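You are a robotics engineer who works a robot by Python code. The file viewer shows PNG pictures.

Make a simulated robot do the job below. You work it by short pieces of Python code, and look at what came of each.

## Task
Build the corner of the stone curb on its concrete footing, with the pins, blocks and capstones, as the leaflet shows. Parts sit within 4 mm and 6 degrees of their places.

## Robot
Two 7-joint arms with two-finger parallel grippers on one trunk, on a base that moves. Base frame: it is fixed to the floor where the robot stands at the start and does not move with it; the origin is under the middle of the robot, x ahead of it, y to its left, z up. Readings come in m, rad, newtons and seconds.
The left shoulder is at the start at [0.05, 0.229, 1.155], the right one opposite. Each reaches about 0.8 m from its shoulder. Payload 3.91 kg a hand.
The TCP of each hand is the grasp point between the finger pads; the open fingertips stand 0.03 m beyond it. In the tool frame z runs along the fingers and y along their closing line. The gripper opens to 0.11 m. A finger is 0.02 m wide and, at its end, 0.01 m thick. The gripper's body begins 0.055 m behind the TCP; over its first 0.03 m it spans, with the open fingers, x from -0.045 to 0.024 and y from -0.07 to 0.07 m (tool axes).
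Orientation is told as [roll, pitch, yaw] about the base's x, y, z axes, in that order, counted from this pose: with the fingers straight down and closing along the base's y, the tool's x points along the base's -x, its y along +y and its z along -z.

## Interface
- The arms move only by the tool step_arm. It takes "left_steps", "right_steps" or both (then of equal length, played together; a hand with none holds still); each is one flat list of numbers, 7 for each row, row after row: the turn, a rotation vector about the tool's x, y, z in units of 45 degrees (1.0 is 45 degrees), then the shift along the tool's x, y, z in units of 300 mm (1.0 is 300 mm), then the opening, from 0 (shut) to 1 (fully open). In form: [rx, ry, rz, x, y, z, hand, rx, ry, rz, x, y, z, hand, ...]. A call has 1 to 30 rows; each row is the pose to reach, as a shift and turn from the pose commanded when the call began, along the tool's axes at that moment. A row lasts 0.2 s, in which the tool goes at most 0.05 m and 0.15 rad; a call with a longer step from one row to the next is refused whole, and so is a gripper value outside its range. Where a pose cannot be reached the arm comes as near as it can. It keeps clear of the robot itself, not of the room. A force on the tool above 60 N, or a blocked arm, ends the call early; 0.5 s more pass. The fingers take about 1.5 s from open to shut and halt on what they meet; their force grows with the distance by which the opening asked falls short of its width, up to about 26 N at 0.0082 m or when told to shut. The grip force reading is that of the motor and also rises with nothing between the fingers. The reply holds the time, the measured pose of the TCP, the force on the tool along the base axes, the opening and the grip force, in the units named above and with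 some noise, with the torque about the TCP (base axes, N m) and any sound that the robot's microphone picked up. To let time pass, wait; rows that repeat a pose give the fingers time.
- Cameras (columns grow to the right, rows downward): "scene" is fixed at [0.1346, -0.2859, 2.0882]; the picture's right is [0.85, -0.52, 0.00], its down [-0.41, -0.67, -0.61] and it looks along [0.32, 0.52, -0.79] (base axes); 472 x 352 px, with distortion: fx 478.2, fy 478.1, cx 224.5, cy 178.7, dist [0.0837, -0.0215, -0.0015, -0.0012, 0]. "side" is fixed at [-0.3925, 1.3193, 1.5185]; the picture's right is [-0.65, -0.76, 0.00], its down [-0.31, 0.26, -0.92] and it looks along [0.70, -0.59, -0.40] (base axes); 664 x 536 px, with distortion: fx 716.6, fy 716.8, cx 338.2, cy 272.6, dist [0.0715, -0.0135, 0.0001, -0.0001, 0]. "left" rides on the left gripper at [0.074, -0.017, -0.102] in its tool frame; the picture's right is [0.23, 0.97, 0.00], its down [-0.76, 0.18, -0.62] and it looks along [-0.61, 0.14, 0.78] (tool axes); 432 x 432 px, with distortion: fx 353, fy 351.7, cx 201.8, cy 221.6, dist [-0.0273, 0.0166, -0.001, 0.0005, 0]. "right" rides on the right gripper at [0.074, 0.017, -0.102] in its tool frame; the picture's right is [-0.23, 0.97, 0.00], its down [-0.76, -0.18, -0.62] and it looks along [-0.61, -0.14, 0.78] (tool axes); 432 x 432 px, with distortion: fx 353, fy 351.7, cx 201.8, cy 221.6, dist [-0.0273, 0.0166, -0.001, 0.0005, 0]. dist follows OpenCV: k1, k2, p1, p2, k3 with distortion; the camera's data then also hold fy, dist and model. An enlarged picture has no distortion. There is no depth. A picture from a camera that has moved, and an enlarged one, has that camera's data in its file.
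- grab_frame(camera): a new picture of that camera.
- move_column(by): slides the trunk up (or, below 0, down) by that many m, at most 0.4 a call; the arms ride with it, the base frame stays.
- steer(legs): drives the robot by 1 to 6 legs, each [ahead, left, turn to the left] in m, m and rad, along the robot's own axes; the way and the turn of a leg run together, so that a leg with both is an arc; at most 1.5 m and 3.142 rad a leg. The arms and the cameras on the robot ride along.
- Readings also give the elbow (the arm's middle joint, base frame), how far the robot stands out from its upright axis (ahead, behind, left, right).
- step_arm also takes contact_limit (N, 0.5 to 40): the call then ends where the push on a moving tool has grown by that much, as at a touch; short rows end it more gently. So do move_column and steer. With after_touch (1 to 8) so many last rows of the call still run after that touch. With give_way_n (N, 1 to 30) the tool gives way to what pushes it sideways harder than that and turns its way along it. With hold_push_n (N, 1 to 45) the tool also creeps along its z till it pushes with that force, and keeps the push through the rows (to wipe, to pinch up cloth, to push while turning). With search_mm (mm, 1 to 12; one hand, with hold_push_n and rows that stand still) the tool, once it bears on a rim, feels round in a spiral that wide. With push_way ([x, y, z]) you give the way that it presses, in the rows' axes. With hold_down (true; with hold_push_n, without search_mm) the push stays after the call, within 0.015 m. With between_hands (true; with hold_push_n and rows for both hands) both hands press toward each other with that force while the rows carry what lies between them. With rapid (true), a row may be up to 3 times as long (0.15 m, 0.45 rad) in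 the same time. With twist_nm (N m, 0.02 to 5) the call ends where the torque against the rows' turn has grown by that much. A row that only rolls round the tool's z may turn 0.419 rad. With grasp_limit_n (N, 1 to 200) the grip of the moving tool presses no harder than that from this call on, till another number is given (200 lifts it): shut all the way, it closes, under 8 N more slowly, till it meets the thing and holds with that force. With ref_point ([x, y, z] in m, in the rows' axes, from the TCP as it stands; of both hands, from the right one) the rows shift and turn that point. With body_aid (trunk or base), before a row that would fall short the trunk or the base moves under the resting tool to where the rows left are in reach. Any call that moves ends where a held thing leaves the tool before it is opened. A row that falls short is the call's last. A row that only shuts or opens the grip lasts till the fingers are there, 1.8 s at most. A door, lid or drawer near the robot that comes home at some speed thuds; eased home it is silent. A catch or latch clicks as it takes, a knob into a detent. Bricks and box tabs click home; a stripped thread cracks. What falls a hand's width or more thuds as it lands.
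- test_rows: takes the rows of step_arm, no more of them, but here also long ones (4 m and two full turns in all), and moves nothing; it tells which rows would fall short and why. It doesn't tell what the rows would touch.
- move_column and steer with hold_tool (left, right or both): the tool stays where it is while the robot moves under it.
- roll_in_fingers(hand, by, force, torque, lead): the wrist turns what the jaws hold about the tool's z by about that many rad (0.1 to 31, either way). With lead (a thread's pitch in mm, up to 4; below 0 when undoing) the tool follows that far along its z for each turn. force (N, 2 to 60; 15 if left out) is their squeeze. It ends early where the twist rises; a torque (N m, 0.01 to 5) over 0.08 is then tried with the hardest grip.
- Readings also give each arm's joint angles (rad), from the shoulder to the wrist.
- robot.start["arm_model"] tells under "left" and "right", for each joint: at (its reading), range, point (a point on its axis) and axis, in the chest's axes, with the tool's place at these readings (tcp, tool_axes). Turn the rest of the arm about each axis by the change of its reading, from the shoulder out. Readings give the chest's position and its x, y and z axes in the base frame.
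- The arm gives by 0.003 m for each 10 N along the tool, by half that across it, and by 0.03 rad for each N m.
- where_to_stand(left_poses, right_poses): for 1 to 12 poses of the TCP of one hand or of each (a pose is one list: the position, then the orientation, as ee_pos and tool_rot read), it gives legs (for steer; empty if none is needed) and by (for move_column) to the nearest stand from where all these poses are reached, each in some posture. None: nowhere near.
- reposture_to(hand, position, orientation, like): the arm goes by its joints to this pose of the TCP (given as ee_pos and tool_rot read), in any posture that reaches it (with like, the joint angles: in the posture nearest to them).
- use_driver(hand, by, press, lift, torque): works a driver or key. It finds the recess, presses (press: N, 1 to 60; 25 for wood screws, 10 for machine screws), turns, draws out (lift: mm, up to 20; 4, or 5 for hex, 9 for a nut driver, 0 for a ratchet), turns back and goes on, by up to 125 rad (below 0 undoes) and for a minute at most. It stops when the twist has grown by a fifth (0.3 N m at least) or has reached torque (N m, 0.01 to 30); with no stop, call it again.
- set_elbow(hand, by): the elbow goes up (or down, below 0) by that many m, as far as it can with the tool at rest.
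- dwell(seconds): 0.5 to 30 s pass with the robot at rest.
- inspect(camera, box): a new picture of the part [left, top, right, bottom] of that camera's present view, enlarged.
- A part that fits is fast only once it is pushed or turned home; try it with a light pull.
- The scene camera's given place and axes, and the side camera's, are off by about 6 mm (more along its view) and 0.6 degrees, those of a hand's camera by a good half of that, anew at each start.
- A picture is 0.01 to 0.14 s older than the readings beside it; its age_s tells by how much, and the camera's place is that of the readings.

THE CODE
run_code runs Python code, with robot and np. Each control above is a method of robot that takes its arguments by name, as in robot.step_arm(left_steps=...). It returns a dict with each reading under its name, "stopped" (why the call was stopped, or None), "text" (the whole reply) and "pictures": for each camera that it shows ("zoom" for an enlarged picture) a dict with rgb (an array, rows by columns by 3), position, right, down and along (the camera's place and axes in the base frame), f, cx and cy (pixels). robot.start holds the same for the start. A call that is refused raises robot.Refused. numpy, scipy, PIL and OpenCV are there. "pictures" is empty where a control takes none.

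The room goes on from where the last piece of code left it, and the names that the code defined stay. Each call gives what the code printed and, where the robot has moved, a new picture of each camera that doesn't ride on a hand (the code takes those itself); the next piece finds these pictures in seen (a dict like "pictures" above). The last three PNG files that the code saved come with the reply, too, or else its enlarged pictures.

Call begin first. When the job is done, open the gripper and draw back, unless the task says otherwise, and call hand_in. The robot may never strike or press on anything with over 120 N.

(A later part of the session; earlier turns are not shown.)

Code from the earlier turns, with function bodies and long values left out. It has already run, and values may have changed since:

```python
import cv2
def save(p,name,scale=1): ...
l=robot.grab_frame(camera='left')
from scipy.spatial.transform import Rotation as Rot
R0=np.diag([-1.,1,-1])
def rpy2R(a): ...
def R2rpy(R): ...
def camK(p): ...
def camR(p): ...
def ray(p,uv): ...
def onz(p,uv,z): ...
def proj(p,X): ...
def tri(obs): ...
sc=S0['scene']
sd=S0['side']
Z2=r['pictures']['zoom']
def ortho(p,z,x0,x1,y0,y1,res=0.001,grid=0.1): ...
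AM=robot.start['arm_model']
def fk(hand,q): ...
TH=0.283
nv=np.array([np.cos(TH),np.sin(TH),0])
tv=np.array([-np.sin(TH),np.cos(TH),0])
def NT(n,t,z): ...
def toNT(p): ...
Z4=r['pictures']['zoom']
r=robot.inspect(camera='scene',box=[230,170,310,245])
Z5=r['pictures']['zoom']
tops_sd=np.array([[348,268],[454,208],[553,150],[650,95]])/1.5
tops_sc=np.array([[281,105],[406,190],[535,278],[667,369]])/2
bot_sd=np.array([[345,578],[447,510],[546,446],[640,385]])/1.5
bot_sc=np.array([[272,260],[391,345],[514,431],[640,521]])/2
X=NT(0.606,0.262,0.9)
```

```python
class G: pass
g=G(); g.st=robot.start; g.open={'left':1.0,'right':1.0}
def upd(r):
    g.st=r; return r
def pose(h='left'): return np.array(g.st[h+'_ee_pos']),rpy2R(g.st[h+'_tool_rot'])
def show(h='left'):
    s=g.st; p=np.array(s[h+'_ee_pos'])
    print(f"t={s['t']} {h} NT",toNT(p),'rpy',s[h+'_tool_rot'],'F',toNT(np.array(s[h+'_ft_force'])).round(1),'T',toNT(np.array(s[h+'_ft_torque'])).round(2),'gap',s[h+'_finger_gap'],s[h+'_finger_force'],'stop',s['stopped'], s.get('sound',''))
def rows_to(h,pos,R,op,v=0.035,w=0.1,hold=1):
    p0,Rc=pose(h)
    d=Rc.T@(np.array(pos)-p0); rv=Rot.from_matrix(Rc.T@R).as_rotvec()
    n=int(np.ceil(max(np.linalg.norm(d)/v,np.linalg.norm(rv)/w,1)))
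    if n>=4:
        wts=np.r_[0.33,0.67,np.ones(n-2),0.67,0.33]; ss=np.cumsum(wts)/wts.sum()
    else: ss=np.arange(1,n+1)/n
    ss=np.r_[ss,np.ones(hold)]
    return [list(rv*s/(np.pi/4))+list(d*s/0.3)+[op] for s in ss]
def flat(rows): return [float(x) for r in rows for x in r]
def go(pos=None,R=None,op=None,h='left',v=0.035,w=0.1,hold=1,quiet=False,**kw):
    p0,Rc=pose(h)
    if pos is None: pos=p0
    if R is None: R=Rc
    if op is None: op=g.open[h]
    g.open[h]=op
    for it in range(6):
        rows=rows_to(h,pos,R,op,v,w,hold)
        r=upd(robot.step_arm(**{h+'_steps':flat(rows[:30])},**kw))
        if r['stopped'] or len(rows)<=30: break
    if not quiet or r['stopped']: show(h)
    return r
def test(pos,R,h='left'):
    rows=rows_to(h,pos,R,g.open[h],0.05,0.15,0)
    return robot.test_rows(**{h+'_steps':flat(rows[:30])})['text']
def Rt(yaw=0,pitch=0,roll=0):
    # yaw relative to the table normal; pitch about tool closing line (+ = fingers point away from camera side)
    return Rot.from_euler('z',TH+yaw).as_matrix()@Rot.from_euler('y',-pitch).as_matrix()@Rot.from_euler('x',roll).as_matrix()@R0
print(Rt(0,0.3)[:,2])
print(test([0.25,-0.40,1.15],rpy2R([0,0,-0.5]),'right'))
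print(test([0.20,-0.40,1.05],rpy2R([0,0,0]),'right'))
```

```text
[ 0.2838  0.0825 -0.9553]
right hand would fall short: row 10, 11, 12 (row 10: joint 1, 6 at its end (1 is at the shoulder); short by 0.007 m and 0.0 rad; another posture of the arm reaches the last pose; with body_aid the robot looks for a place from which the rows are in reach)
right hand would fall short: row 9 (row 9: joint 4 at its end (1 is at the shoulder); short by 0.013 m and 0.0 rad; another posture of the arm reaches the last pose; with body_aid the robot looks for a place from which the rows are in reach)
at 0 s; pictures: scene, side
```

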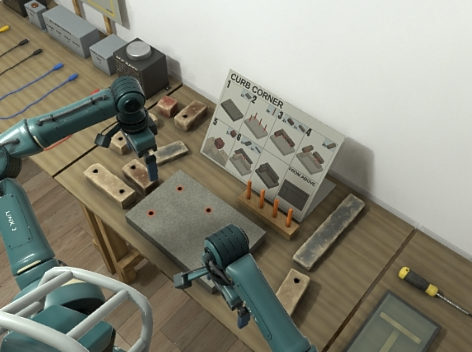

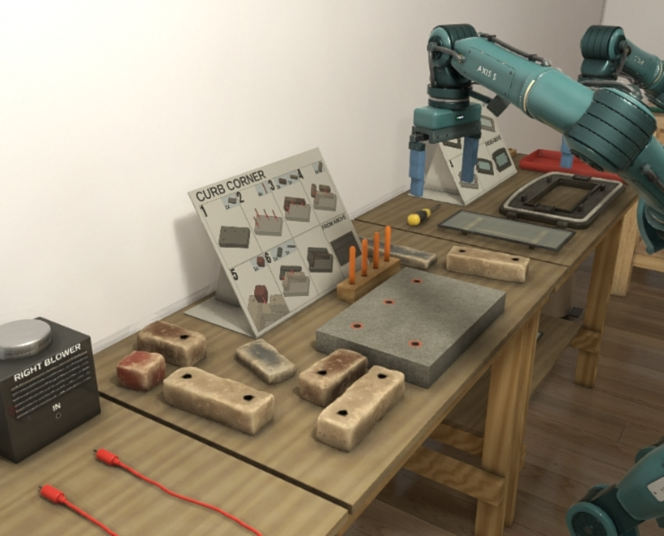

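```python
print(test([0.36,-0.28,1.10],rpy2R([0,0.5,0]),'right'))
print(test([0.40,-0.25,1.10],rpy2R([0,0.0,0]),'right'))
r=go([0.40,-0.25,1.10],rpy2R([0,0.0,0]),h='right')
print(r['text'])
print(test([0.40,-0.25,1.10],rpy2R([0,0.0,2.2]),'right'))
print(test([0.40,-0.25,1.10],rpy2R([0,0.4,0.8]),'right'))
```

```text
every row is in reach
every row is in reach
t=2.8 right NT [ 0.3148 -0.3504  1.0982] rpy [0.002, 0.0, 0.0] F [ 0.2  0.4 -0.2] T [ 0.04 -0.02  0.  ] gap 0.11 0.1 stop None 
t: 2.8
left_ee_pos: [0.3545, 0.4573, 1.2021]
left_tool_rot: [0.002, -0.001, 0.001]
left_ft_force: [0.1, -0.6, -0.1]
left_ft_torque: [-0.02, -0.02, -0.01]
left_finger_gap: 0.1101
left_finger_force: 0.0
left_joint angles: [0.028, 2.115, 0.246, 1.623, 2.143, -1.778, 0.176]
left_elbow: [0.0637, 0.4933, 1.3189]
right_ee_pos: [0.4001, -0.2486, 1.0982]
right_tool_rot: [0.002, 0.0, 0.0]
right_ft_force: [0.1, 0.4, -0.2]
right_ft_torque: [0.04, -0.01, 0.0]
right_finger_gap: 0.11
right_finger_force: 0.1
right_joint angles: [1.827, 1.002, -1.436, 1.95, -1.306, 1.838, -2.15]
right_elbow: [0.2274, -0.4816, 1.2032]
right joints allow a turn about the tool's z of: [5.236, -0.873]
trunk travel left (down, up): [-0.375, 0.128]
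robot x, y, heading: [-0.0028, -0.0014, 0.0]
stands out: [0.448, 0.295, 0.557, 0.544]
chest position: [0.0007, 0.0002, 1.1535]
chest axes: [[1.0, 0.0, 0.0001], [0.0, 1.0, 0.0001], [-0.0001, -0.0001, 1.0]]
right hand would fall short: row 8, 9, 10, 11, 12, 13, 14, 15, 16, 17 (row 8: joint 6, 7 at its end (1 is at the shoulder); short by 0.001 m and 0.122 rad; another posture of the arm reaches the last pose; with body_aid the robot looks for a place from which the rows are in reach)
every row is in reach
at 3 s; pictures: scene, side
```

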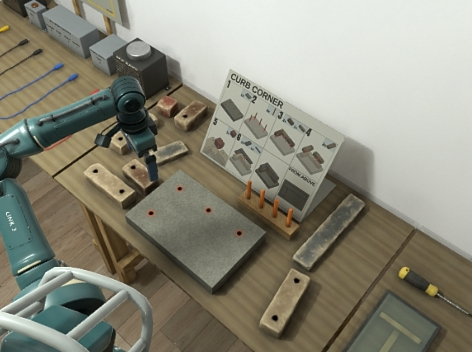

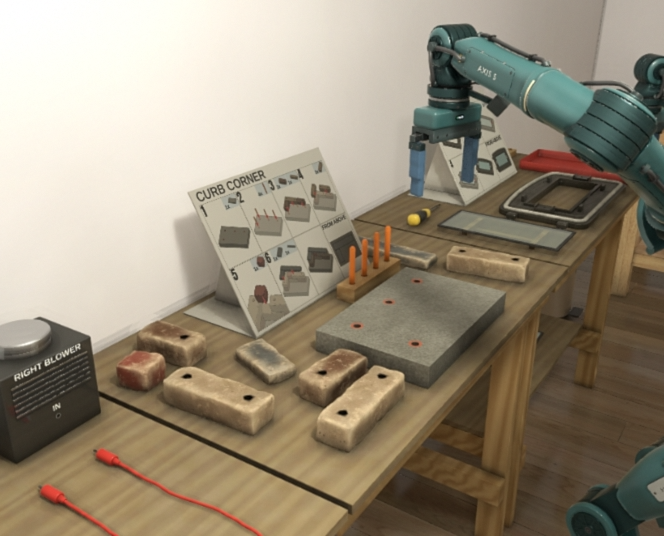

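```python
go([0.40,-0.25,1.10],rpy2R([0,0.0,-2.0]),h='right',w=0.14)
go([0.40,-0.25,1.10],rpy2R([0,0.0,-3.9]),h='right',w=0.14)
def shot(h='left',name=None,scale=2):
    p=robot.grab_frame(camera=h)['pictures'][h]
    if name: save(p,name,scale)
    return p
P=shot('right','r.png')
```

```text
t=6.5 right NT [ 0.314  -0.353   1.1004] rpy [-0.003, 0.0, -1.999] F [ 0.9 -0.1  0.3] T [0.01 0.02 0.02] gap 0.11 0.0 stop None 
t=10.0 right NT [ 0.315  -0.3519  1.1003] rpy [-0.003, 0.005, 2.384] F [0.8 0.1 1.4] T [ 0.01  0.03 -0.02] gap 0.11 0.1 stop None
at 10 s; pictures: scene, side, r.png
```

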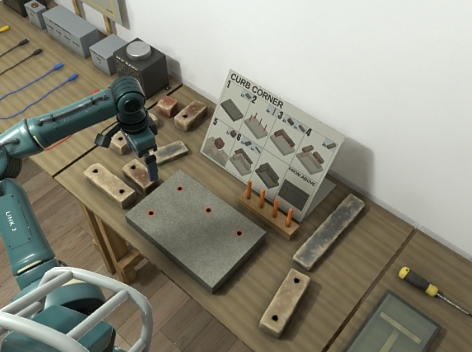

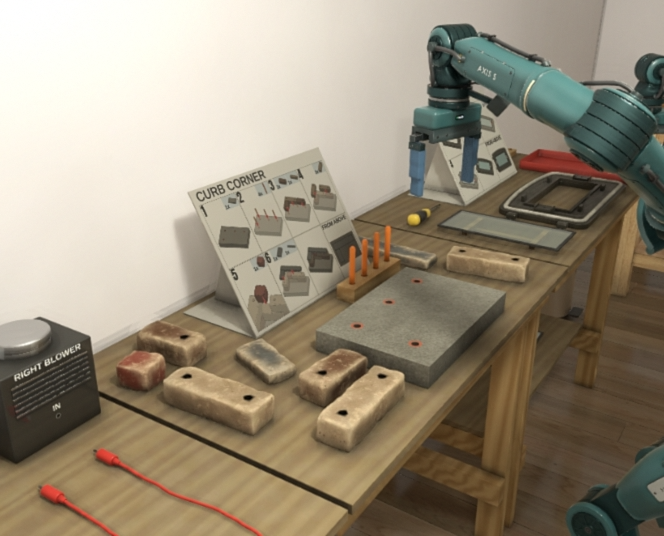

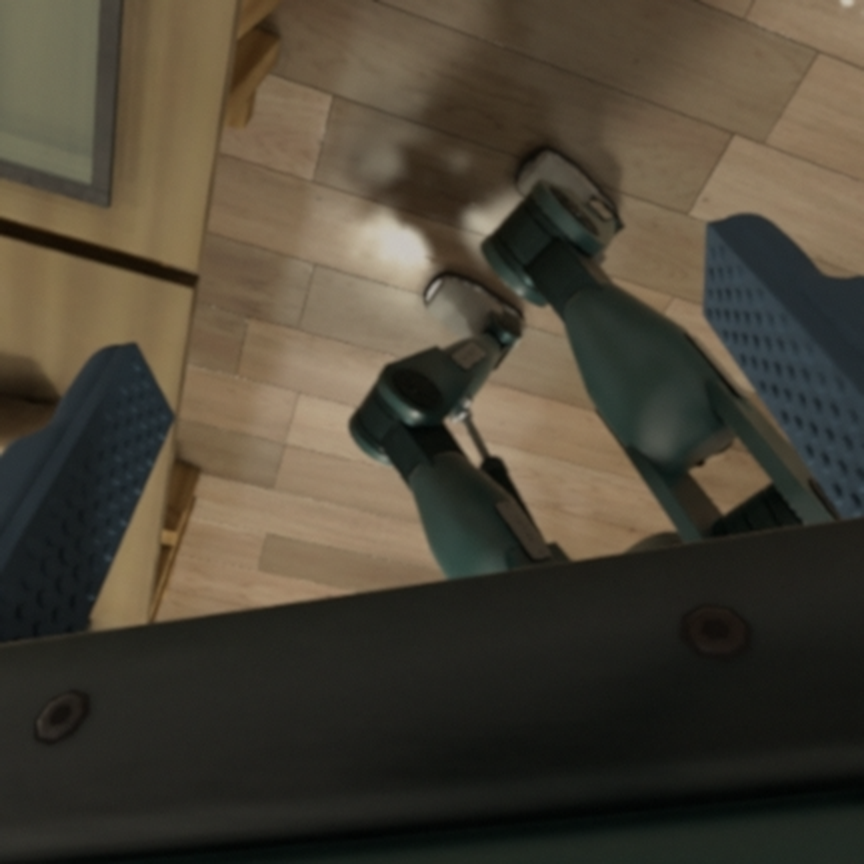

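```python
print('foot',toNT(onz(P,(119,62),0.0)),'edge',toNT(onz(P,(98,140),0.857)),toNT(onz(P,(119,5),0.857)))
go([0.36,-0.27,1.10],rpy2R([0,0.0,-2.0]),h='right',w=0.14)
go([0.30,-0.28,1.10],rpy2R([0,0.0,-0.8]),h='right',w=0.14)
def base(): return np.array(g.st['robot x, y, heading'])
def drive_to(n,t,hd,**kw):
    x,y,h0=base(); d=NT(n,t,0)[:2]-[x,y]
    c,s=np.cos(h0),np.sin(h0)
    legs=[]
    if np.linalg.norm(d)>0.005: legs.append([float(c*d[0]+s*d[1]),float(-s*d[0]+c*d[1]),0.0])
    if abs(hd-h0)>0.01: legs.append([0,0,float(hd-h0)])
    r=upd(robot.steer(legs=legs,**kw))
    b=base(); print('base NT',toNT(np.r_[b[:2],0]),b[2],r['stopped'],r['stands out']); show()
    return r
r=drive_to(0.06,0.10,-0.25)
print(r['text'])
```

```text
foot [ 0.5092 -0.0657  0.    ] edge [ 0.3958 -0.2375  0.857 ] [ 0.3945 -0.3669  0.857 ]
t=13.6 right NT [ 0.2697 -0.3601  1.0994] rpy [-0.003, 0.0, -2.001] F [ 0.5 -0.6  0. ] T [-0.04 -0.02 -0.01] gap 0.11 0.1 stop None 
t=16.1 right NT [ 0.2107 -0.3528  1.1002] rpy [0.002, -0.001, -0.801] F [ 0.5 -0.3 -0.4] T [ 0.   -0.03  0.  ] gap 0.11 0.1 stop None 
base NT [0.0622 0.0946 0.    ] -0.261 None [0.4, 0.295, 0.559, 0.584]
t=18.7 left NT [0.6032 0.3062 1.2026] rpy [-0.002, 0.001, -0.258] F [0.3 0.2 0.1] T [ 0.01  0.03 -0.01] gap 0.1101 0.0 stop None 
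t: 18.7
left_ee_pos: [0.4937, 0.4625, 1.2026]
left_tool_rot: [-0.002, 0.001, -0.258]
left_ft_force: [0.2, 0.3, 0.1]
left_ft_torque: [0.0, 0.03, -0.01]
left_finger_gap: 0.1101
left_finger_force: 0.0
left_joint angles: [0.03, 2.108, 0.239, 1.634, 2.136, -1.772, 0.182]
left_elbow: [0.2232, 0.5709, 1.3219]
right_ee_pos: [0.2517, -0.2359, 1.1006]
right_tool_rot: [0.0, 0.001, -1.063]
right_ft_force: [-0.5, 0.0, -0.7]
right_ft_torque: [-0.04, -0.02, -0.01]
right_finger_gap: 0.11
right_finger_force: 0.0
right_joint angles: [1.897, 1.288, -1.396, 2.295, -1.166, 1.864, -1.262]
right_elbow: [0.0448, -0.4328, 1.1954]
trunk travel left (down, up): [-0.379, 0.124]
robot x, y, heading: [0.0333, 0.1082, -0.261]
stands out: [0.4, 0.295, 0.559, 0.584]
chest position: [0.0326, 0.1117, 1.1598]
chest axes: [[0.9664, -0.2569, 0.0001], [0.2569, 0.9664, -0.0003], [0.0, 0.0003, 1.0]]
at 19 s; pictures: scene, side
```

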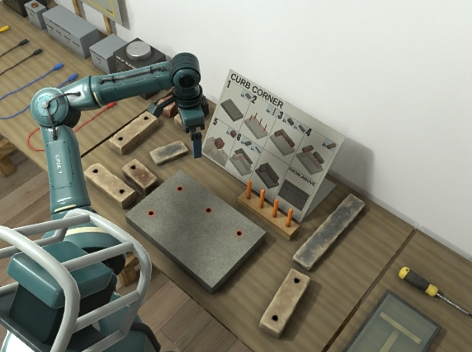

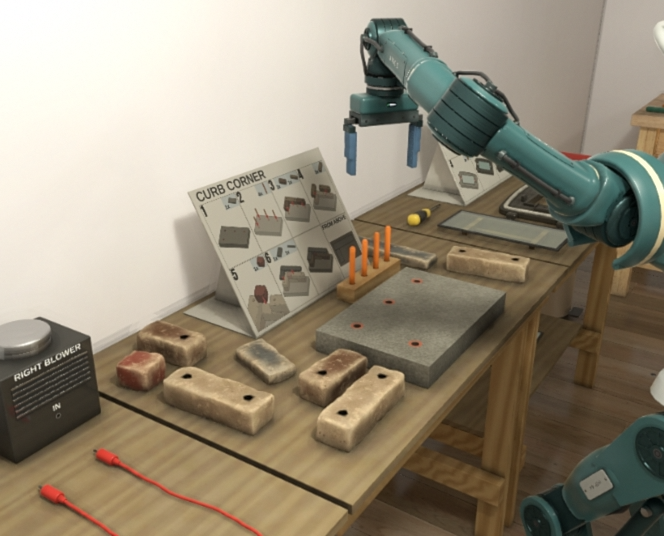

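```python
CAL=[]
def snap(name=None,scale=2,settle=0.5):
    if settle: upd(robot.dwell(seconds=settle))
    p=shot('left',name,scale)
    p['tcp'],p['R']=pose('left'); p['gap']=g.st['left_finger_gap']
    return p
plan=[(0.56,0.32,1.10,0,0),(0.57,0.20,1.08,0,0),(0.56,0.27,1.08,-1.0,0),(0.56,0.32,1.06,-1.57,0),(0.56,0.32,1.06,-0.5,-0.3),(0.55,0.31,1.06,0.7,0),(0.55,0.30,1.06,1.5,0),(0.50,0.30,1.05,0.3,0.35)]
for n,t,z,yw,pt in plan:
    tx=test(NT(n,t,z),Rt(yw,pt))
    if 'every row' not in tx: print(n,t,z,yw,tx); continue
    go(NT(n,t,z),Rt(yw,pt),w=0.13)
    CAL.append(snap())
def sheet(ims,name,cols=4,scale=1):
    ims=[i['rgb'] if isinstance(i,dict) else i for i in ims]
    while len(ims)%cols: ims=ims+[np.zeros_like(ims[0])]
    save(np.vstack([np.hstack(ims[i:i+cols]) for i in range(0,len(ims),cols)]),name,scale)
sheet(CAL,'cal.png')
print(g.st['text'])
```

```text
t=20.6 left NT [0.5602 0.3213 1.1009] rpy [0.0, -0.004, 0.286] F [ 0.1 -0.4  0.1] T [0.04 0.01 0.  ] gap 0.1101 0.0 stop None 
t=22.8 left NT [0.568  0.1985 1.0794] rpy [0.008, 0.002, 0.278] F [ 0.3  0.6 -0.3] T [ 0.01  0.02 -0.06] gap 0.1101 0.1 stop None 
t=25.5 left NT [0.5602 0.2693 1.0802] rpy [-0.001, 0.002, -0.716] F [-0.6 -0.2  0.5] T [ 0.   -0.02 -0.02] gap 0.1101 0.1 stop None 
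t=27.9 left NT [0.56   0.3202 1.0585] rpy [0.002, -0.002, -1.284] F [-0.5 -0.7 -0.5] T [0.02 0.   0.03] gap 0.1101 0.1 stop None 
t=31.1 left NT [0.5593 0.3205 1.0625] rpy [0.0, 0.298, -0.22] F [-0.2  0.5  0.6] T [ 0.01 -0.02  0.02] gap 0.1101 0.1 stop None 
t=34.3 left NT [0.5517 0.3105 1.058 ] rpy [-0.001, -0.004, 0.988] F [-0.4  0.   0.5] T [-0.02 -0.   -0.01] gap 0.1101 0.1 stop None 
t=37.1 left NT [0.5489 0.3002 1.0599] rpy [0.004, -0.002, 1.785] F [ 0.  -0.2 -0.1] T [-0.   -0.01  0.03] gap 0.1101 0.1 stop None 
t=40.3 left NT [0.4999 0.3005 1.0498] rpy [-0.001, -0.35, 0.581] F [ 0.7 -0.3  0.1] T [-0.01  0.02  0.  ] gap 0.1101 0.1 stop None 
t: 40.8
left_ee_pos: [0.3962, 0.4281, 1.0497]
left_tool_rot: [-0.003, -0.348, 0.584]
left_ft_force: [-0.4, -0.5, -0.1]
left_mean force: [-0.31, -0.07, -0.15]
left_ft_torque: [0.01, 0.0, -0.01]
left_finger_gap: 0.1101
left_finger_force: 0.1
left_joint angles: [-0.531, 1.325, 1.009, 2.508, 1.443, -2.016, 1.496]
left_elbow: [0.1986, 0.6182, 1.0966]
right_ee_pos: [0.2516, -0.2363, 1.1005]
right_tool_rot: [0.0, 0.003, -1.063]
right_ft_force: [-0.3, -0.8, -0.1]
right_mean force: [0.52, 0.1, -0.05]
right_ft_torque: [0.03, -0.01, 0.04]
right_finger_gap: 0.11
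right_finger_force: 0.1
right_joint angles: [1.925, 1.279, -1.4, 2.281, -1.145, 1.878, -1.26]
right_elbow: [0.0449, -0.4308, 1.1932]
trunk travel left (down, up): [-0.373, 0.13]
robot x, y, heading: [0.0333, 0.1081, -0.261]
stands out: [0.358, 0.295, 0.601, 0.583]
chest position: [0.0327, 0.111, 1.1522]
chest axes: [[0.9663, -0.2573, 0.0], [0.2573, 0.9663, 0.0], [0.0, 0.0, 1.0]]
at 41 s; pictures: scene, side, cal.png
```

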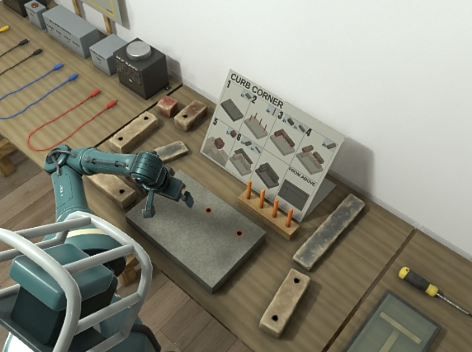

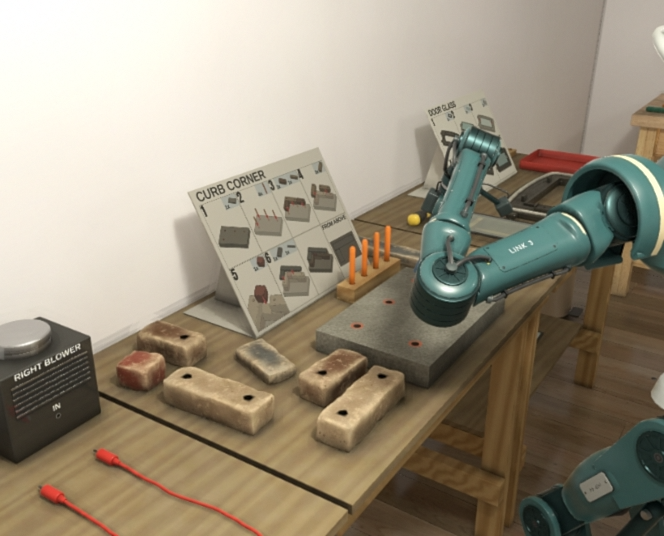

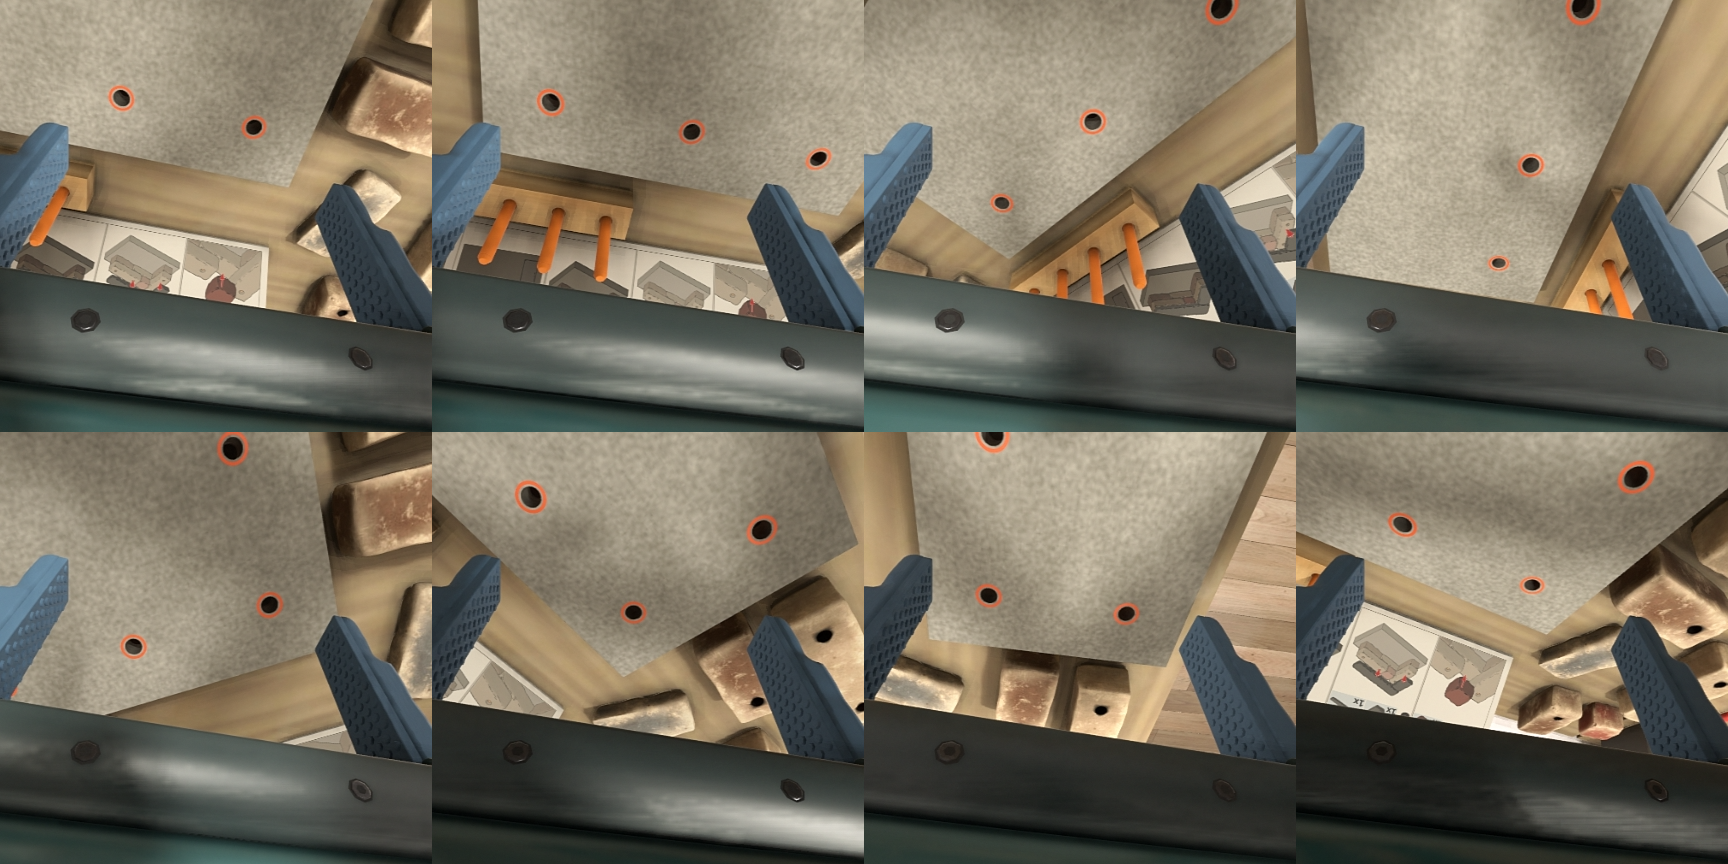

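```python
from scipy.optimize import least_squares
def patch(p,c,half=0.02,res=0.0002,ex=None,ey=None):
    # top-down patch around c; rows go along -ex (n up), columns along -ey (t to the left)
    ex=nv if ex is None else ex; ey=tv if ey is None else ey
    hx,hy=(half,half) if np.isscalar(half) else half
    a=np.arange(hx,-hx-1e-9,-res); b=np.arange(hy,-hy-1e-9,-res); A,B=np.meshgrid(a,b,indexing='ij')
    Pw=c+A[...,None]*ex+B[...,None]*ey
    K,d=camK(p); Xc=(Pw-p['position'])@camR(p)
    x=Xc[...,0]/Xc[...,2]; y=Xc[...,1]/Xc[...,2]; r2=x*x+y*y
    k=1+d[0]*r2+d[1]*r2**2
    xd=x*k+2*d[2]*x*y+d[3]*(r2+2*x*x); yd=y*k+d[2]*(r2+2*y*y)+2*d[3]*x*y
    u=K[0,0]*xd+K[0,2]; v=K[1,1]*yd+K[1,2]
    u[(Xc[...,2]<0.01)|(r2>1.5)]=-10
    im=cv2.remap(np.ascontiguousarray(p['rgb']),u.astype(np.float32),v.astype(np.float32),cv2.INTER_CUBIC)
    return im,Pw
def ring(p,c):
    im,Pw=patch(p,c,0.022)
    f=im.astype(float); o=(f[...,0]-f[...,1])/(f.sum(2)+60)
    m=(o>0.11).astype(np.uint8)
    n,lab,stats,_=cv2.connectedComponentsWithStats(m)
    if n<2: return None
    k=1+np.argmax(stats[1:,4]); mm=lab==k
    if mm.sum()<1500: return None
    pts=Pw[mm][:,:2]; w=o[mm]
    s=least_squares(lambda x:(np.linalg.norm(pts-x[:2],axis=1)-x[2])*w,[*pts.mean(0),0.01])
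    ang=np.arctan2(*(pts-s.x[:2]).T[::-1]); cov=len(np.unique((ang/np.pi*18).astype(int)))
    if cov<33 or not 0.007<s.x[2]<0.013: return None
    X=np.r_[s.x[:2],c[2]]
    return proj(p,X),X,s.x[2]
H0={'A':NT(0.606,0.381,0.9),'B':NT(0.606,0.262,0.9),'C':NT(0.606,0.142,0.9),'D':NT(0.486,0.381,0.9)}
OBS=[]
for i,p in enumerate(CAL):
    print(i,p['R'].T@(p['position']-p['tcp']),(p['R'].T@camR(p))[:,2])
    for k,c in H0.items():
        r=ring(p,c)
        if r: OBS.append((i,k,r[0])); print('   ',k,toNT(r[1]),round(r[2],4))
def corr(p,x):
    q=dict(p); Rc=camR(p); q['position']=np.array(p['position'])+Rc@x[:3]
    M=Rc@Rot.from_rotvec(x[3:6]).as_matrix(); q['right'],q['down'],q['along']=M.T
    return q
def holes(y):
    a=np.array([y[0],y[1],y[2]]); th=y[3]; n_=np.array([np.cos(th),np.sin(th),0]); t_=np.array([-np.sin(th),np.cos(th),0])
    return {'A':a,'B':a-y[4]*t_,'C':a-2*y[4]*t_,'D':a-y[4]*n_}
def res(x):
    Hh=holes(x[6:]); out=[]
    for i,k,uv in OBS: out+=list(proj(corr(CAL[i],x),Hh[k])-uv)
    return np.r_[out,x[:3]/0.004*0.4,x[3:6]/0.006*0.4]
s=least_squares(res,np.r_[np.zeros(6),H0['A'],TH,0.12],x_scale=0.01)
print(s.x,np.std(s.fun)); print(s.fun.round(1))
print(np.sqrt(np.diag(np.linalg.inv(s.jac.T@s.jac)))*np.std(s.fun))
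for k,v in holes(s.x[6:]).items(): print(k,toNT(v))
```

```text
0 [ 0.0741 -0.0183 -0.1002] [-0.6063  0.1426  0.7823]
    A [0.6044 0.3783 0.9   ] 0.0098
    B [0.6051 0.2596 0.9   ] 0.0097
1 [ 0.0749 -0.0189 -0.1019] [-0.6094  0.1434  0.7797]
    A [0.6057 0.3771 0.9   ] 0.0095
    B [0.6058 0.257  0.9   ] 0.0098
    C [0.6064 0.138  0.9   ] 0.0098
2 [ 0.0729 -0.0169 -0.1004] [-0.6074  0.1406  0.7818]
    B [0.6055 0.2557 0.9   ] 0.0098
    C [0.6065 0.1368 0.9   ] 0.0097
3 [ 0.0719 -0.0153 -0.1014] [-0.6065  0.1428  0.7821]
    B [0.6055 0.2554 0.9   ] 0.0098
    C [0.6067 0.1359 0.9   ] 0.0096
4 [ 0.0727 -0.0166 -0.1013] [-0.6067  0.1414  0.7822]
    A [0.6055 0.3766 0.9   ] 0.0098
    B [0.6061 0.258  0.9   ] 0.0097
    D [0.487  0.3758 0.9   ] 0.0097
5 [ 0.0756 -0.0175 -0.1019] [-0.6056  0.141   0.7832]
    A [0.6027 0.3774 0.9   ] 0.0097
    B [0.6032 0.2587 0.9   ] 0.0097
    D [0.4838 0.3767 0.9   ] 0.0098
6 [ 0.0751 -0.0184 -0.1024] [-0.6059  0.1415  0.7828]
    A [0.6028 0.3787 0.9   ] 0.0098
    D [0.4837 0.3781 0.9   ] 0.0096
7 [ 0.0734 -0.0186 -0.1016] [-0.6076  0.1415  0.7816]
    A [0.6046 0.3785 0.9   ] 0.0094
    B [0.6045 0.2597 0.9   ] 0.0097
    D [0.4848 0.3775 0.9   ] 0.0098
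[-0.0001  0.0005 -0.0021  0.007  -0.0027 -0.002   0.4746  0.5306  0.8978  0.2878  0.1204] 0.603057498837275
[-0.7  0.8 -0.9  0.5 -0.1 -0.3  0.4  0.1  0.4 -0.2  0.8  0.2  0.3  0.2 -0.  -0.4 -0.6 -0.1  0.  -0.2 -0.4 -0.4  0.3 -0.8 -0.2  1.2 -0.1  1.2 -0.4
  1.5  1.1 -1.   1.2 -0.7  0.1 -0.5 -0.9 -0.7 -0.2 -0.5 -0.   0.1 -0.2  0.5 -0.2 -0.1]
[0.0013 0.0013 0.0008 0.0039 0.0042 0.0025 0.0003 0.0003 0.0007 0.0024 0.0003]
A [0.6039 0.377  0.8978]
B [0.6044 0.2566 0.8978]
C [0.605  0.1361 0.8978]
D [0.4834 0.3764 0.8978]
at 41 s; pictures: none, as the robot has not moved
```

```python
MT=np.array([0.074,-0.017,-0.102]); MR=Rot.from_matrix([p['R'].T@camR(p) for p in CAL]).mean().as_matrix()
print(MR)
for p in CAL:
    print(toNT(p['position']-p['tcp']-p['R']@MT)*1000, toNT(Rot.from_matrix(camR(p)@(p['R']@MR).T).as_rotvec())*1000)
def fromtcp(p):
    q=dict(p); q['position']=p['tcp']+p['R']@MT; q['right'],q['down'],q['along']=(p['R']@MR).T; return q
CAL2=[fromtcp(p) for p in CAL]
def res2(x):
    Hh=holes(x[6:]); out=[]
    for i,k,uv in OBS: out+=list(proj(corr(CAL2[i],x),Hh[k])-uv)
    return np.r_[out,x[:3]/0.004*0.4,x[3:6]/0.006*0.4]
s2=least_squares(res2,np.r_[np.zeros(6),H0['A'],TH,0.12],x_scale=0.01)
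print(s2.x,np.std(s2.fun)); print(s2.fun.round(1))
for k,v in holes(s2.x[6:]).items(): print(k,toNT(v))
for i in range(5):
    p=snap(); print(p['tcp'],g.st['left_tool_rot'],p['position'],p['along'],ring(p,holes(s.x[6:])['A'])[0])
```

```text
[[ 0.2267 -0.7617 -0.607 ]
 [ 0.974   0.1769  0.1418]
 [-0.0007 -0.6233  0.782 ]]
[-0.0797 -1.3027 -1.7711] [0.217  0.6064 0.9081]
[-0.8781 -1.8844 -0.1345] [ 2.319  -3.1282 -0.4167]
[ 0.6838 -0.8922 -1.5816] [-1.1679  0.8394 -0.3963]
[ 1.7086 -2.0914 -0.6176] [0.2372 0.0067 1.6419]
[ 1.1437 -0.1227 -1.0315] [-0.3383  0.5078  0.2607]
[-0.9417 -1.3908 -0.1457] [-1.2428  1.4988 -1.4506]
[ 1.2936 -1.2266  0.3824] [-1.2824 -0.5451  0.2388]
[ 1.146  -1.3012 -0.1979] [ 0.4018 -0.5879 -0.5909]
[ 0.0014 -0.0012 -0.0015  0.0067 -0.0037 -0.0043  0.473   0.5325  0.8953  0.2919  0.1209] 0.4311305487729969
[-0.4 -0.5 -0.3 -0.5  0.   0.1 -0.2  0.6 -0.3  0.4 -0.1 -0.4  0.  -0.4  0.1  0.2  0.1  0.1  0.3 -0.   0.6 -0.1  0.4  0.3  0.8  0.3  0.9  0.1  1.
  0.4 -0.3  0.  -0.2  0.  -0.2 -0.2 -1.3 -0.2 -1.  -0.3  0.1 -0.1 -0.2  0.4 -0.2 -0.3]
A [0.6029 0.3793 0.8953]
B [0.6039 0.2583 0.8953]
C [0.605  0.1374 0.8953]
D [0.4819 0.3782 0.8953]
[0.3962 0.4281 1.0497] [-0.003, -0.348, 0.584] [0.3198 0.3557 1.1202] [ 0.6219  0.5782 -0.5281] [235.5825 153.1591]
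[0.3962 0.4281 1.0497] [-0.003, -0.348, 0.584] [0.3198 0.3556 1.1202] [ 0.6219  0.5783 -0.5281] [235.1758 153.4658]
[0.3962 0.4281 1.0497] [-0.003, -0.348, 0.584] [0.3198 0.3557 1.1202] [ 0.6219  0.5782 -0.5281] [235.5764 153.1779]
[0.3962 0.4281 1.0497] [-0.003, -0.348, 0.584] [0.3198 0.3557 1.1202] [ 0.6219  0.5782 -0.5281] [235.5781 153.1855]
[0.3962 0.4281 1.0497] [-0.003, -0.348, 0.584] [0.3198 0.3557 1.1202] [ 0.6219  0.5782 -0.5281] [235.5745 153.1964]
at 43 s; pictures: scene, side
```

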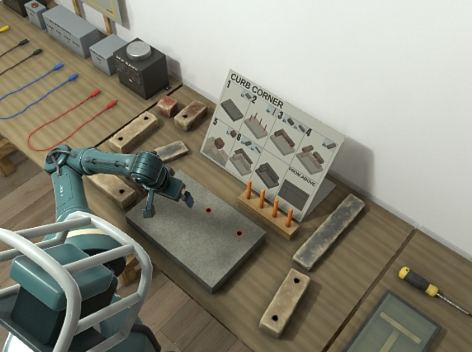

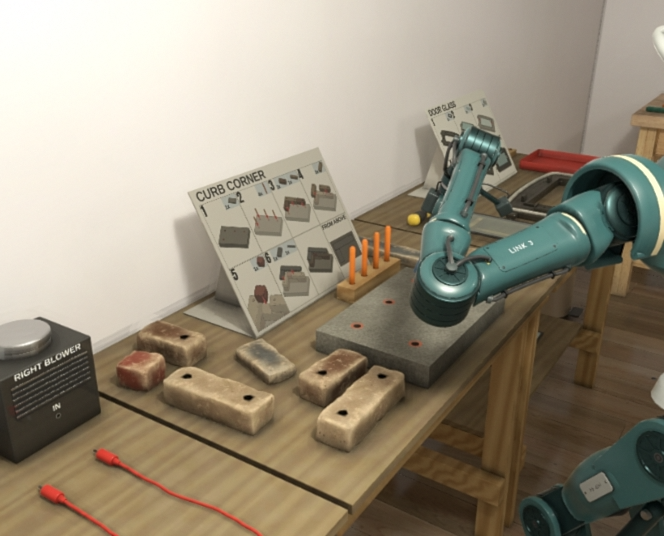

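```python
def avgcam(p):
    a=fromtcp(p); q=dict(p); q['position']=0.6*a['position']+0.4*np.array(p['position'])
    M=Rot.from_matrix([camR(a),camR(p)]).mean([0.6,0.4]).as_matrix(); q['right'],q['down'],q['along']=M.T; return q
CAL3=[avgcam(p) for p in CAL]
def res3(x):
    Hh=holes(np.r_[x[6:],0.12]); out=[]
    for i,k,uv in OBS: out+=list(proj(corr(CAL3[i],x),Hh[k])-uv)
    return np.r_[out,x[:3]/0.003*0.4,x[3:6]/0.006*0.4]
s3=least_squares(res3,np.r_[np.zeros(6),H0['A'],TH],x_scale=0.01)
print(s3.x,np.std(s3.fun))
g.cx=s3.x[:6]; H=holes(np.r_[s3.x[6:],0.12])
for k,v in H.items(): print(k,toNT(v))
def cal(p): return corr(avgcam(p),g.cx)
go(NT(0.62,0.20,1.06),Rt(0))
r=upd(robot.set_elbow(hand='left',by=0.1)); print(r['left_elbow'],r['left_joint angles'])
V=[]
for n,t,z,yw in [(0.68,0.19,1.04,0),(0.70,0.12,1.04,0.0),(0.70,0.23,1.04,-0.9)]:
    tx=test(NT(n,t,z),Rt(yw))
    if 'every row' not in tx: print(n,t,z,yw,tx); continue
    go(NT(n,t,z),Rt(yw)); V.append(snap())
sheet(V,'v.png',3,1.5)
print(g.st['left_elbow'],g.st['left_joint angles'])
```

```text
[-0.0004 -0.0006 -0.0005  0.0074  0.0004 -0.0025  0.4734  0.5312  0.8968  0.2909] 0.4153460355763019
A [0.6029 0.3779 0.8968]
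B [0.6039 0.2579 0.8968]
C [0.6048 0.1379 0.8968]
D [0.4829 0.377  0.8968]
t=45.2 left NT [0.62   0.1986 1.0606] rpy [-0.004, 0.001, 0.279] F [0.  0.1 0.4] T [ 0.02 -0.03 -0.01] gap 0.1101 0.1 stop None 
[0.2952, 0.5118, 1.3379] [-0.398, 2.304, 0.246, 1.787, 2.203, -1.227, 0.887]
t=47.6 left NT [0.6788 0.1921 1.0408] rpy [0.0, 0.001, 0.28] F [-0.2 -0.   0.5] T [ 0.04 -0.04  0.  ] gap 0.1101 0.0 stop None 
t=49.2 left NT [0.7005 0.1206 1.0387] rpy [0.006, 0.006, 0.288] F [ 0.2  0.9 -0.6] T [ 0.    0.01 -0.01] gap 0.1101 0.1 stop None 
t=52.5 left NT [0.7015 0.228  1.0404] rpy [0.003, -0.007, -0.621] F [-1.   0.8 -0.3] T [ 0.02 -0.05  0.01] gap 0.1101 0.1 stop None 
[0.3358, 0.5308, 1.2717] [-0.759, 2.143, 0.609, 1.447, 2.002, -1.396, -0.152]
at 53 s; pictures: scene, side, v.png
```

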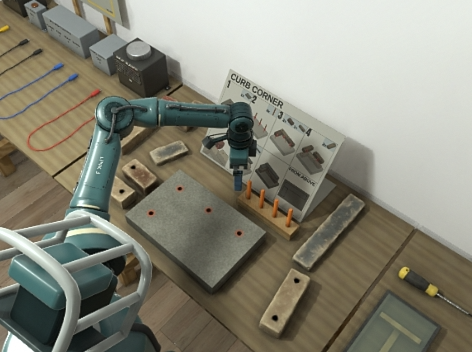

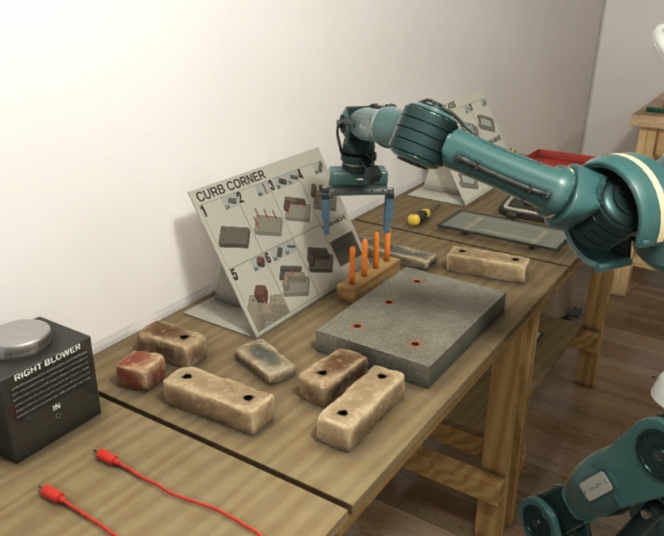

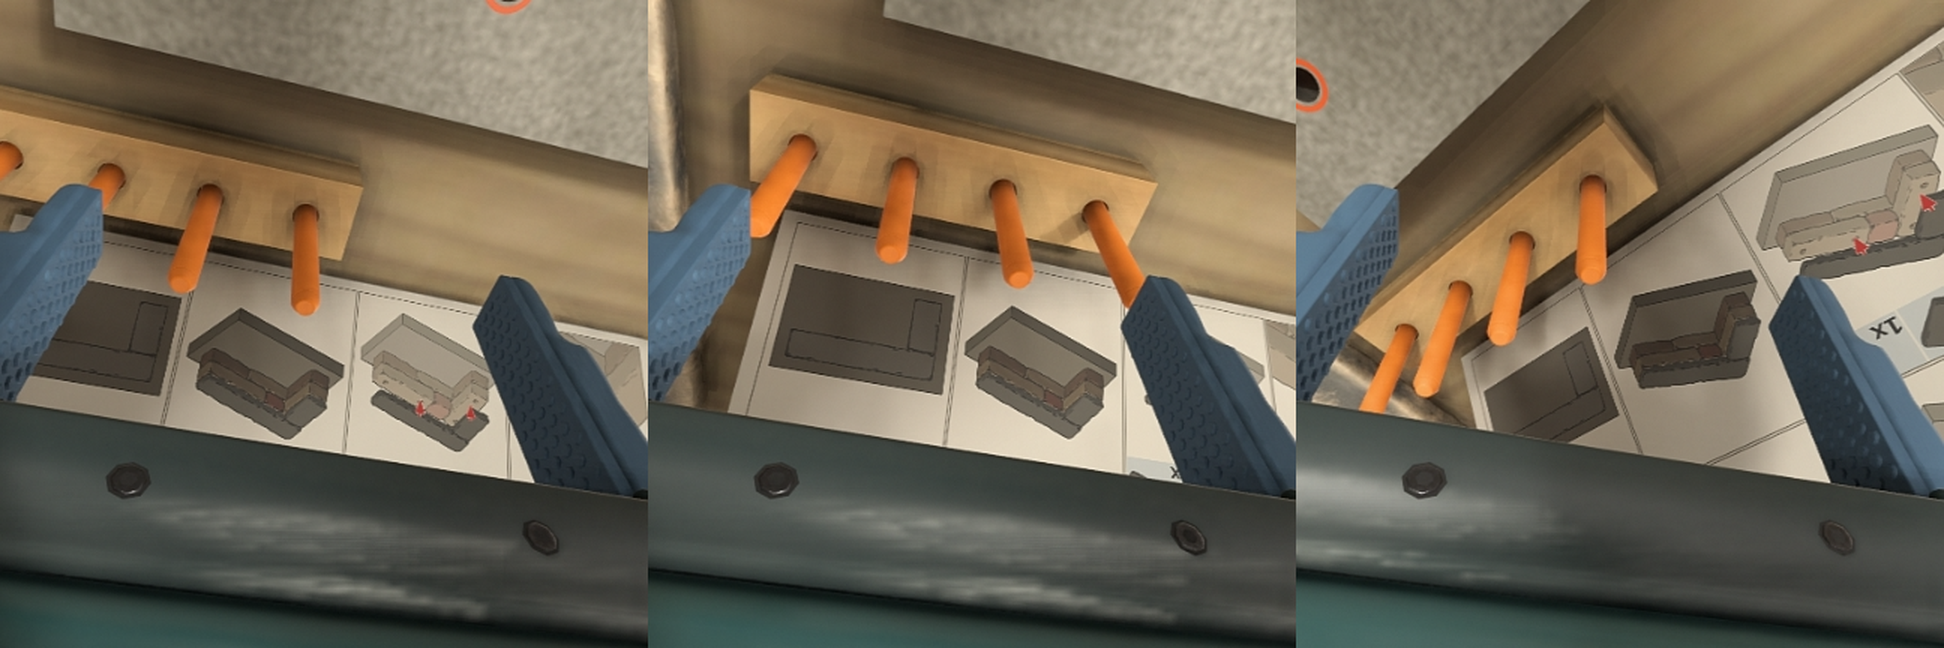

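```python
Vc=[cal(p) for p in V]
def uv(i,x,y): return (np.array([x-648*i,y])+0.5)/1.5-0.5
o=[[(0,305,306),(2,1591,276)],[(0,181,284),(1,1018,278),(2,1500,337)],[(1,891,254),(2,1427,389)]]
for ob in o:
    X,e=tri([(Vc[i],uv(i,x,y)) for i,x,y in ob]); print(toNT(X),e)
o=[[(0,306,214),(1,1096,212),(2,1592,186)],[(0,209,194),(1,1002,190),(2,1521,241)],[(1,904,168),(2,1459,290),(0,110,174)],[(1,802,146),(2,1406,333)]]
for ob in o:
    X,e=tri([(Vc[i],uv(i,x,y)) for i,x,y in ob]); print('base',toNT(X),e)
def circ(c,r,ex=nv,ey=tv,n=24): 
    a=np.linspace(0,2*np.pi,n+1); return c+r*(np.cos(a)[:,None]*ex+np.sin(a)[:,None]*ey)
def overlay(p,curves,scale=3,box=None,col=(0,255,0)):
    im=cv2.resize(p['rgb'],None,fx=scale,fy=scale,interpolation=cv2.INTER_CUBIC)
    for c in curves:
        u=(proj(p,np.array(c))+0.5)*scale-0.5
        cv2.polylines(im,[np.round(u*16).astype(np.int32)],False,col,1,cv2.LINE_AA,4)
    if box: im=im[box[1]*scale:box[3]*scale,box[0]*scale:box[2]*scale]
    return im
```

```text
[0.7263 0.2038 0.9657] [array([-0.4,  0.8]), array([-0.3, -0.9])]
[0.7261 0.154  0.9665] [array([0.4, 0.3]), array([-0.3, -0.2]), array([-0.2,  0. ])]
[0.7274 0.1047 0.966 ] [array([-0.,  0.]), array([-0., -0.])]
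base [0.7243 0.2049 0.8848] [array([0.9, 1.3]), array([-0.6, -0.9]), array([-0.5, -0.1])]
base [0.7251 0.1538 0.8833] [array([1.4, 1. ]), array([-0.9, -0.5]), array([-0.7, -0. ])]
base [0.7255 0.1033 0.8837] [array([-0.8, -0.1]), array([-0.7, -0.4]), array([1. , 0.9])]
base [0.7265 0.0539 0.8843] [array([-0.2,  1. ]), array([-0.4, -0.6])]
at 53 s; pictures: none, as the robot has not moved
```

```python
PIN=[NT(0.7258,0.2042,0.966),NT(0.7262,0.1540,0.966),NT(0.7268,0.1042,0.966),NT(0.7272,0.0542,0.966)]
UP=np.array([0,0,1.])
go(PIN[0]+0.06*UP,Rt(0),op=0.3,hold=3)
a=snap()
go(PIN[0]+0.025*UP,Rt(0),v=0.015,contact_limit=6)
b=snap()
def pincurves(top,L=0.082): return [circ(top,0.004),circ(top-0.006*UP,0.006),circ(top-L*UP,0.006),[top,top-L*UP]]
sheet([overlay(cal(p),pincurves(PIN[0]),2) for p in (a,b)],'v.png',2)
```

```text
t=56.0 left NT [0.7236 0.203  1.0237] rpy [-0.001, 0.005, 0.286] F [-0.8  0.6  0.5] T [-0.03 -0.01  0.02] gap 0.0333 0.0 stop None 
t=58.2 left NT [0.7277 0.2056 0.9931] rpy [0.0, 0.006, 0.286] F [-0.2 -0.   1. ] T [-0.02  0.01 -0.02] gap 0.0333 0.1 stop None
at 59 s; pictures: scene, side, v.png
```

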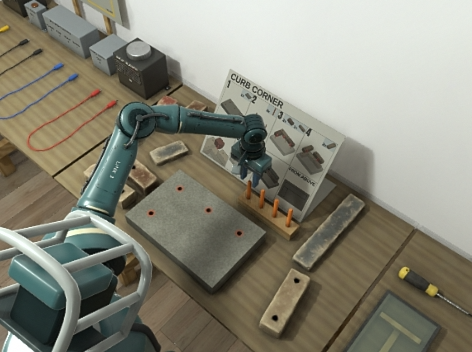

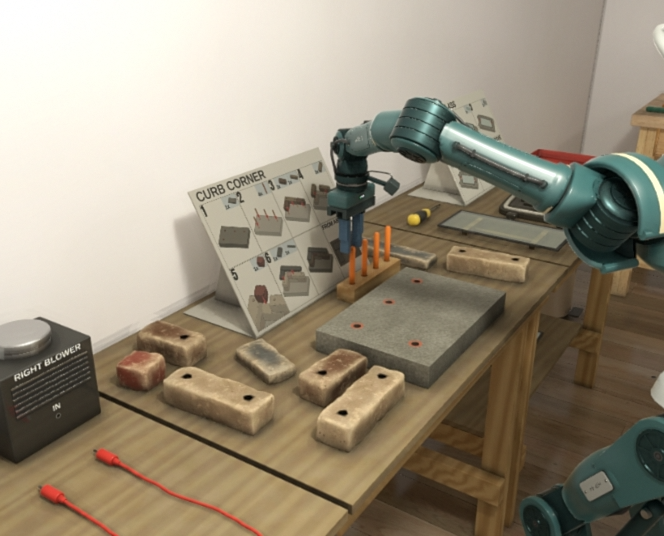

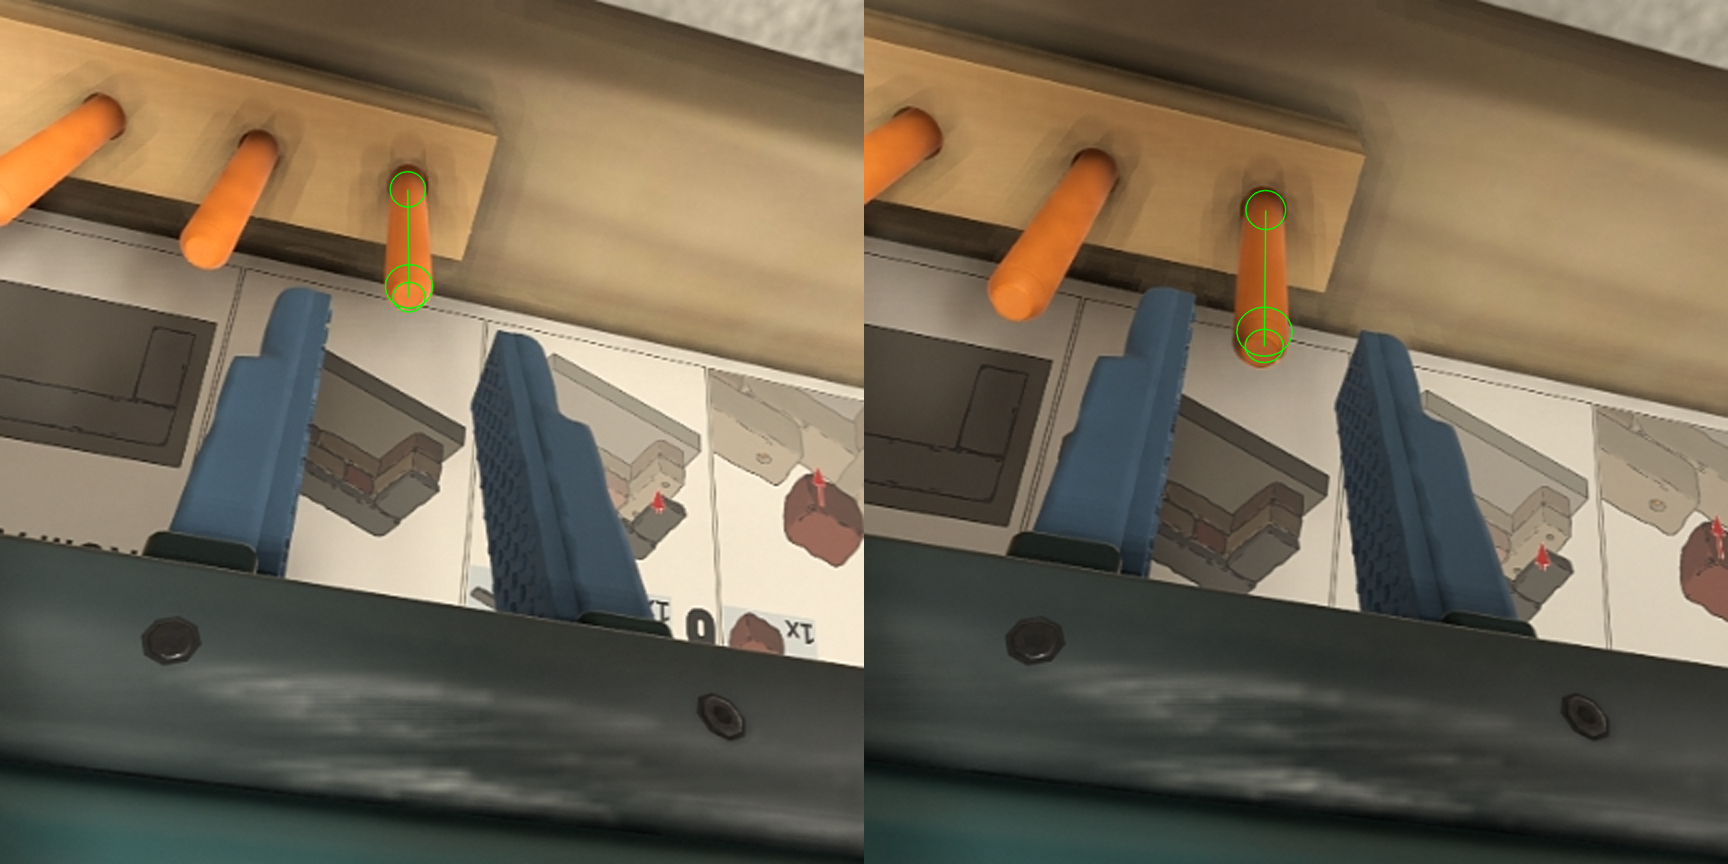

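```python
g.cmd={}
def sync(h='left'): g.cmd[h]=pose(h)
sync('left'); sync('right')
def rows_to(h,pos,R,op,v=0.035,w=0.1,hold=1):
    p0,Rc=g.cmd[h]
    d=Rc.T@(np.array(pos)-p0); rv=Rot.from_matrix(Rc.T@R).as_rotvec()
    n=int(np.ceil(max(np.linalg.norm(d)/v,np.linalg.norm(rv)/w,1)))
    if n>=4:
        wts=np.r_[0.33,0.67,np.ones(n-2),0.67,0.33]; ss=np.cumsum(wts)/wts.sum()
    else: ss=np.arange(1,n+1)/n
    ss=np.r_[ss,np.ones(hold)]
    return [list(rv*s/(np.pi/4))+list(d*s/0.3)+[op] for s in ss]
def go(pos=None,R=None,op=None,h='left',v=0.035,w=0.1,hold=1,quiet=False,gain=0.35,**kw):
    if pos is None: pos=g.cmd[h][0]
    if R is None: R=g.cmd[h][1]
    if op is None: op=g.open[h]
    g.open[h]=op
    for it in range(6):
        rows=rows_to(h,pos,R,op,v,w,hold); p0,Rc=g.cmd[h]
        r=upd(robot.step_arm(**{h+'_steps':flat(rows[:30])},**kw))
        last=np.array(rows[:30][-1]); pc=p0+Rc@last[3:6]*0.3; Rn=Rc@Rot.from_rotvec(last[:3]*np.pi/4).as_matrix()
        pm,Rm=pose(h); e=Rot.from_matrix(Rm@Rn.T).as_rotvec()
        if r['stopped'] or np.linalg.norm(pm-pc)>0.008 or np.linalg.norm(e)>0.04:
            print('  resync',toNT(pm-pc),e); sync(h)
        else: g.cmd[h]=(pc+gain*(pm-pc),Rot.from_rotvec(gain*e).as_matrix()@Rn)
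        if r['stopped'] or len(rows)<=30: break
    if not quiet or r['stopped']: show(h)
    return r
def grip(op,h='left',**kw):
    g.open[h]=op
    r=upd(robot.step_arm(**{h+'_steps':[0,0,0,0,0,0,op]*2},**kw)); show(h); return r
go(PIN[0]-0.006*UP,Rt(0),v=0.01,contact_limit=6)
a=snap()
grip(0)
b=snap()
sheet([overlay(cal(p),pincurves(PIN[0]),2) for p in (a,b)],'v.png',2)
show()
if abs(g.st['left_finger_gap']-0.011)<0.003:
    go(g.cmd['left'][0]+0.045*UP,v=0.01,contact_limit=8)
    c=snap('c.png')
```

```text
t=60.6 left NT [0.7226 0.2043 0.9587] rpy [0.003, 0.0, 0.284] F [-0.7 -0.2  0.1] T [0.02 0.01 0.01] gap 0.0333 0.0 stop None 
t=62.1 left NT [0.7225 0.2047 0.9587] rpy [0.006, -0.007, 0.284] F [-0.7 -0.4  0.7] T [-0.02  0.01  0.03] gap 0.0108 26.3 stop None 
t=62.6 left NT [0.7225 0.2047 0.9587] rpy [0.006, -0.007, 0.284] F [-0.8  0.7  0.4] T [ 0.   -0.02  0.  ] gap 0.0108 26.4 stop None 
t=64.9 left NT [0.7256 0.2044 1.0047] rpy [0.006, -0.007, 0.284] F [ 0.3 -0.2 -0.1] T [0.   0.   0.01] gap 0.0108 26.4 stop None
at 65 s; pictures: scene, side, v.png, c.png
```

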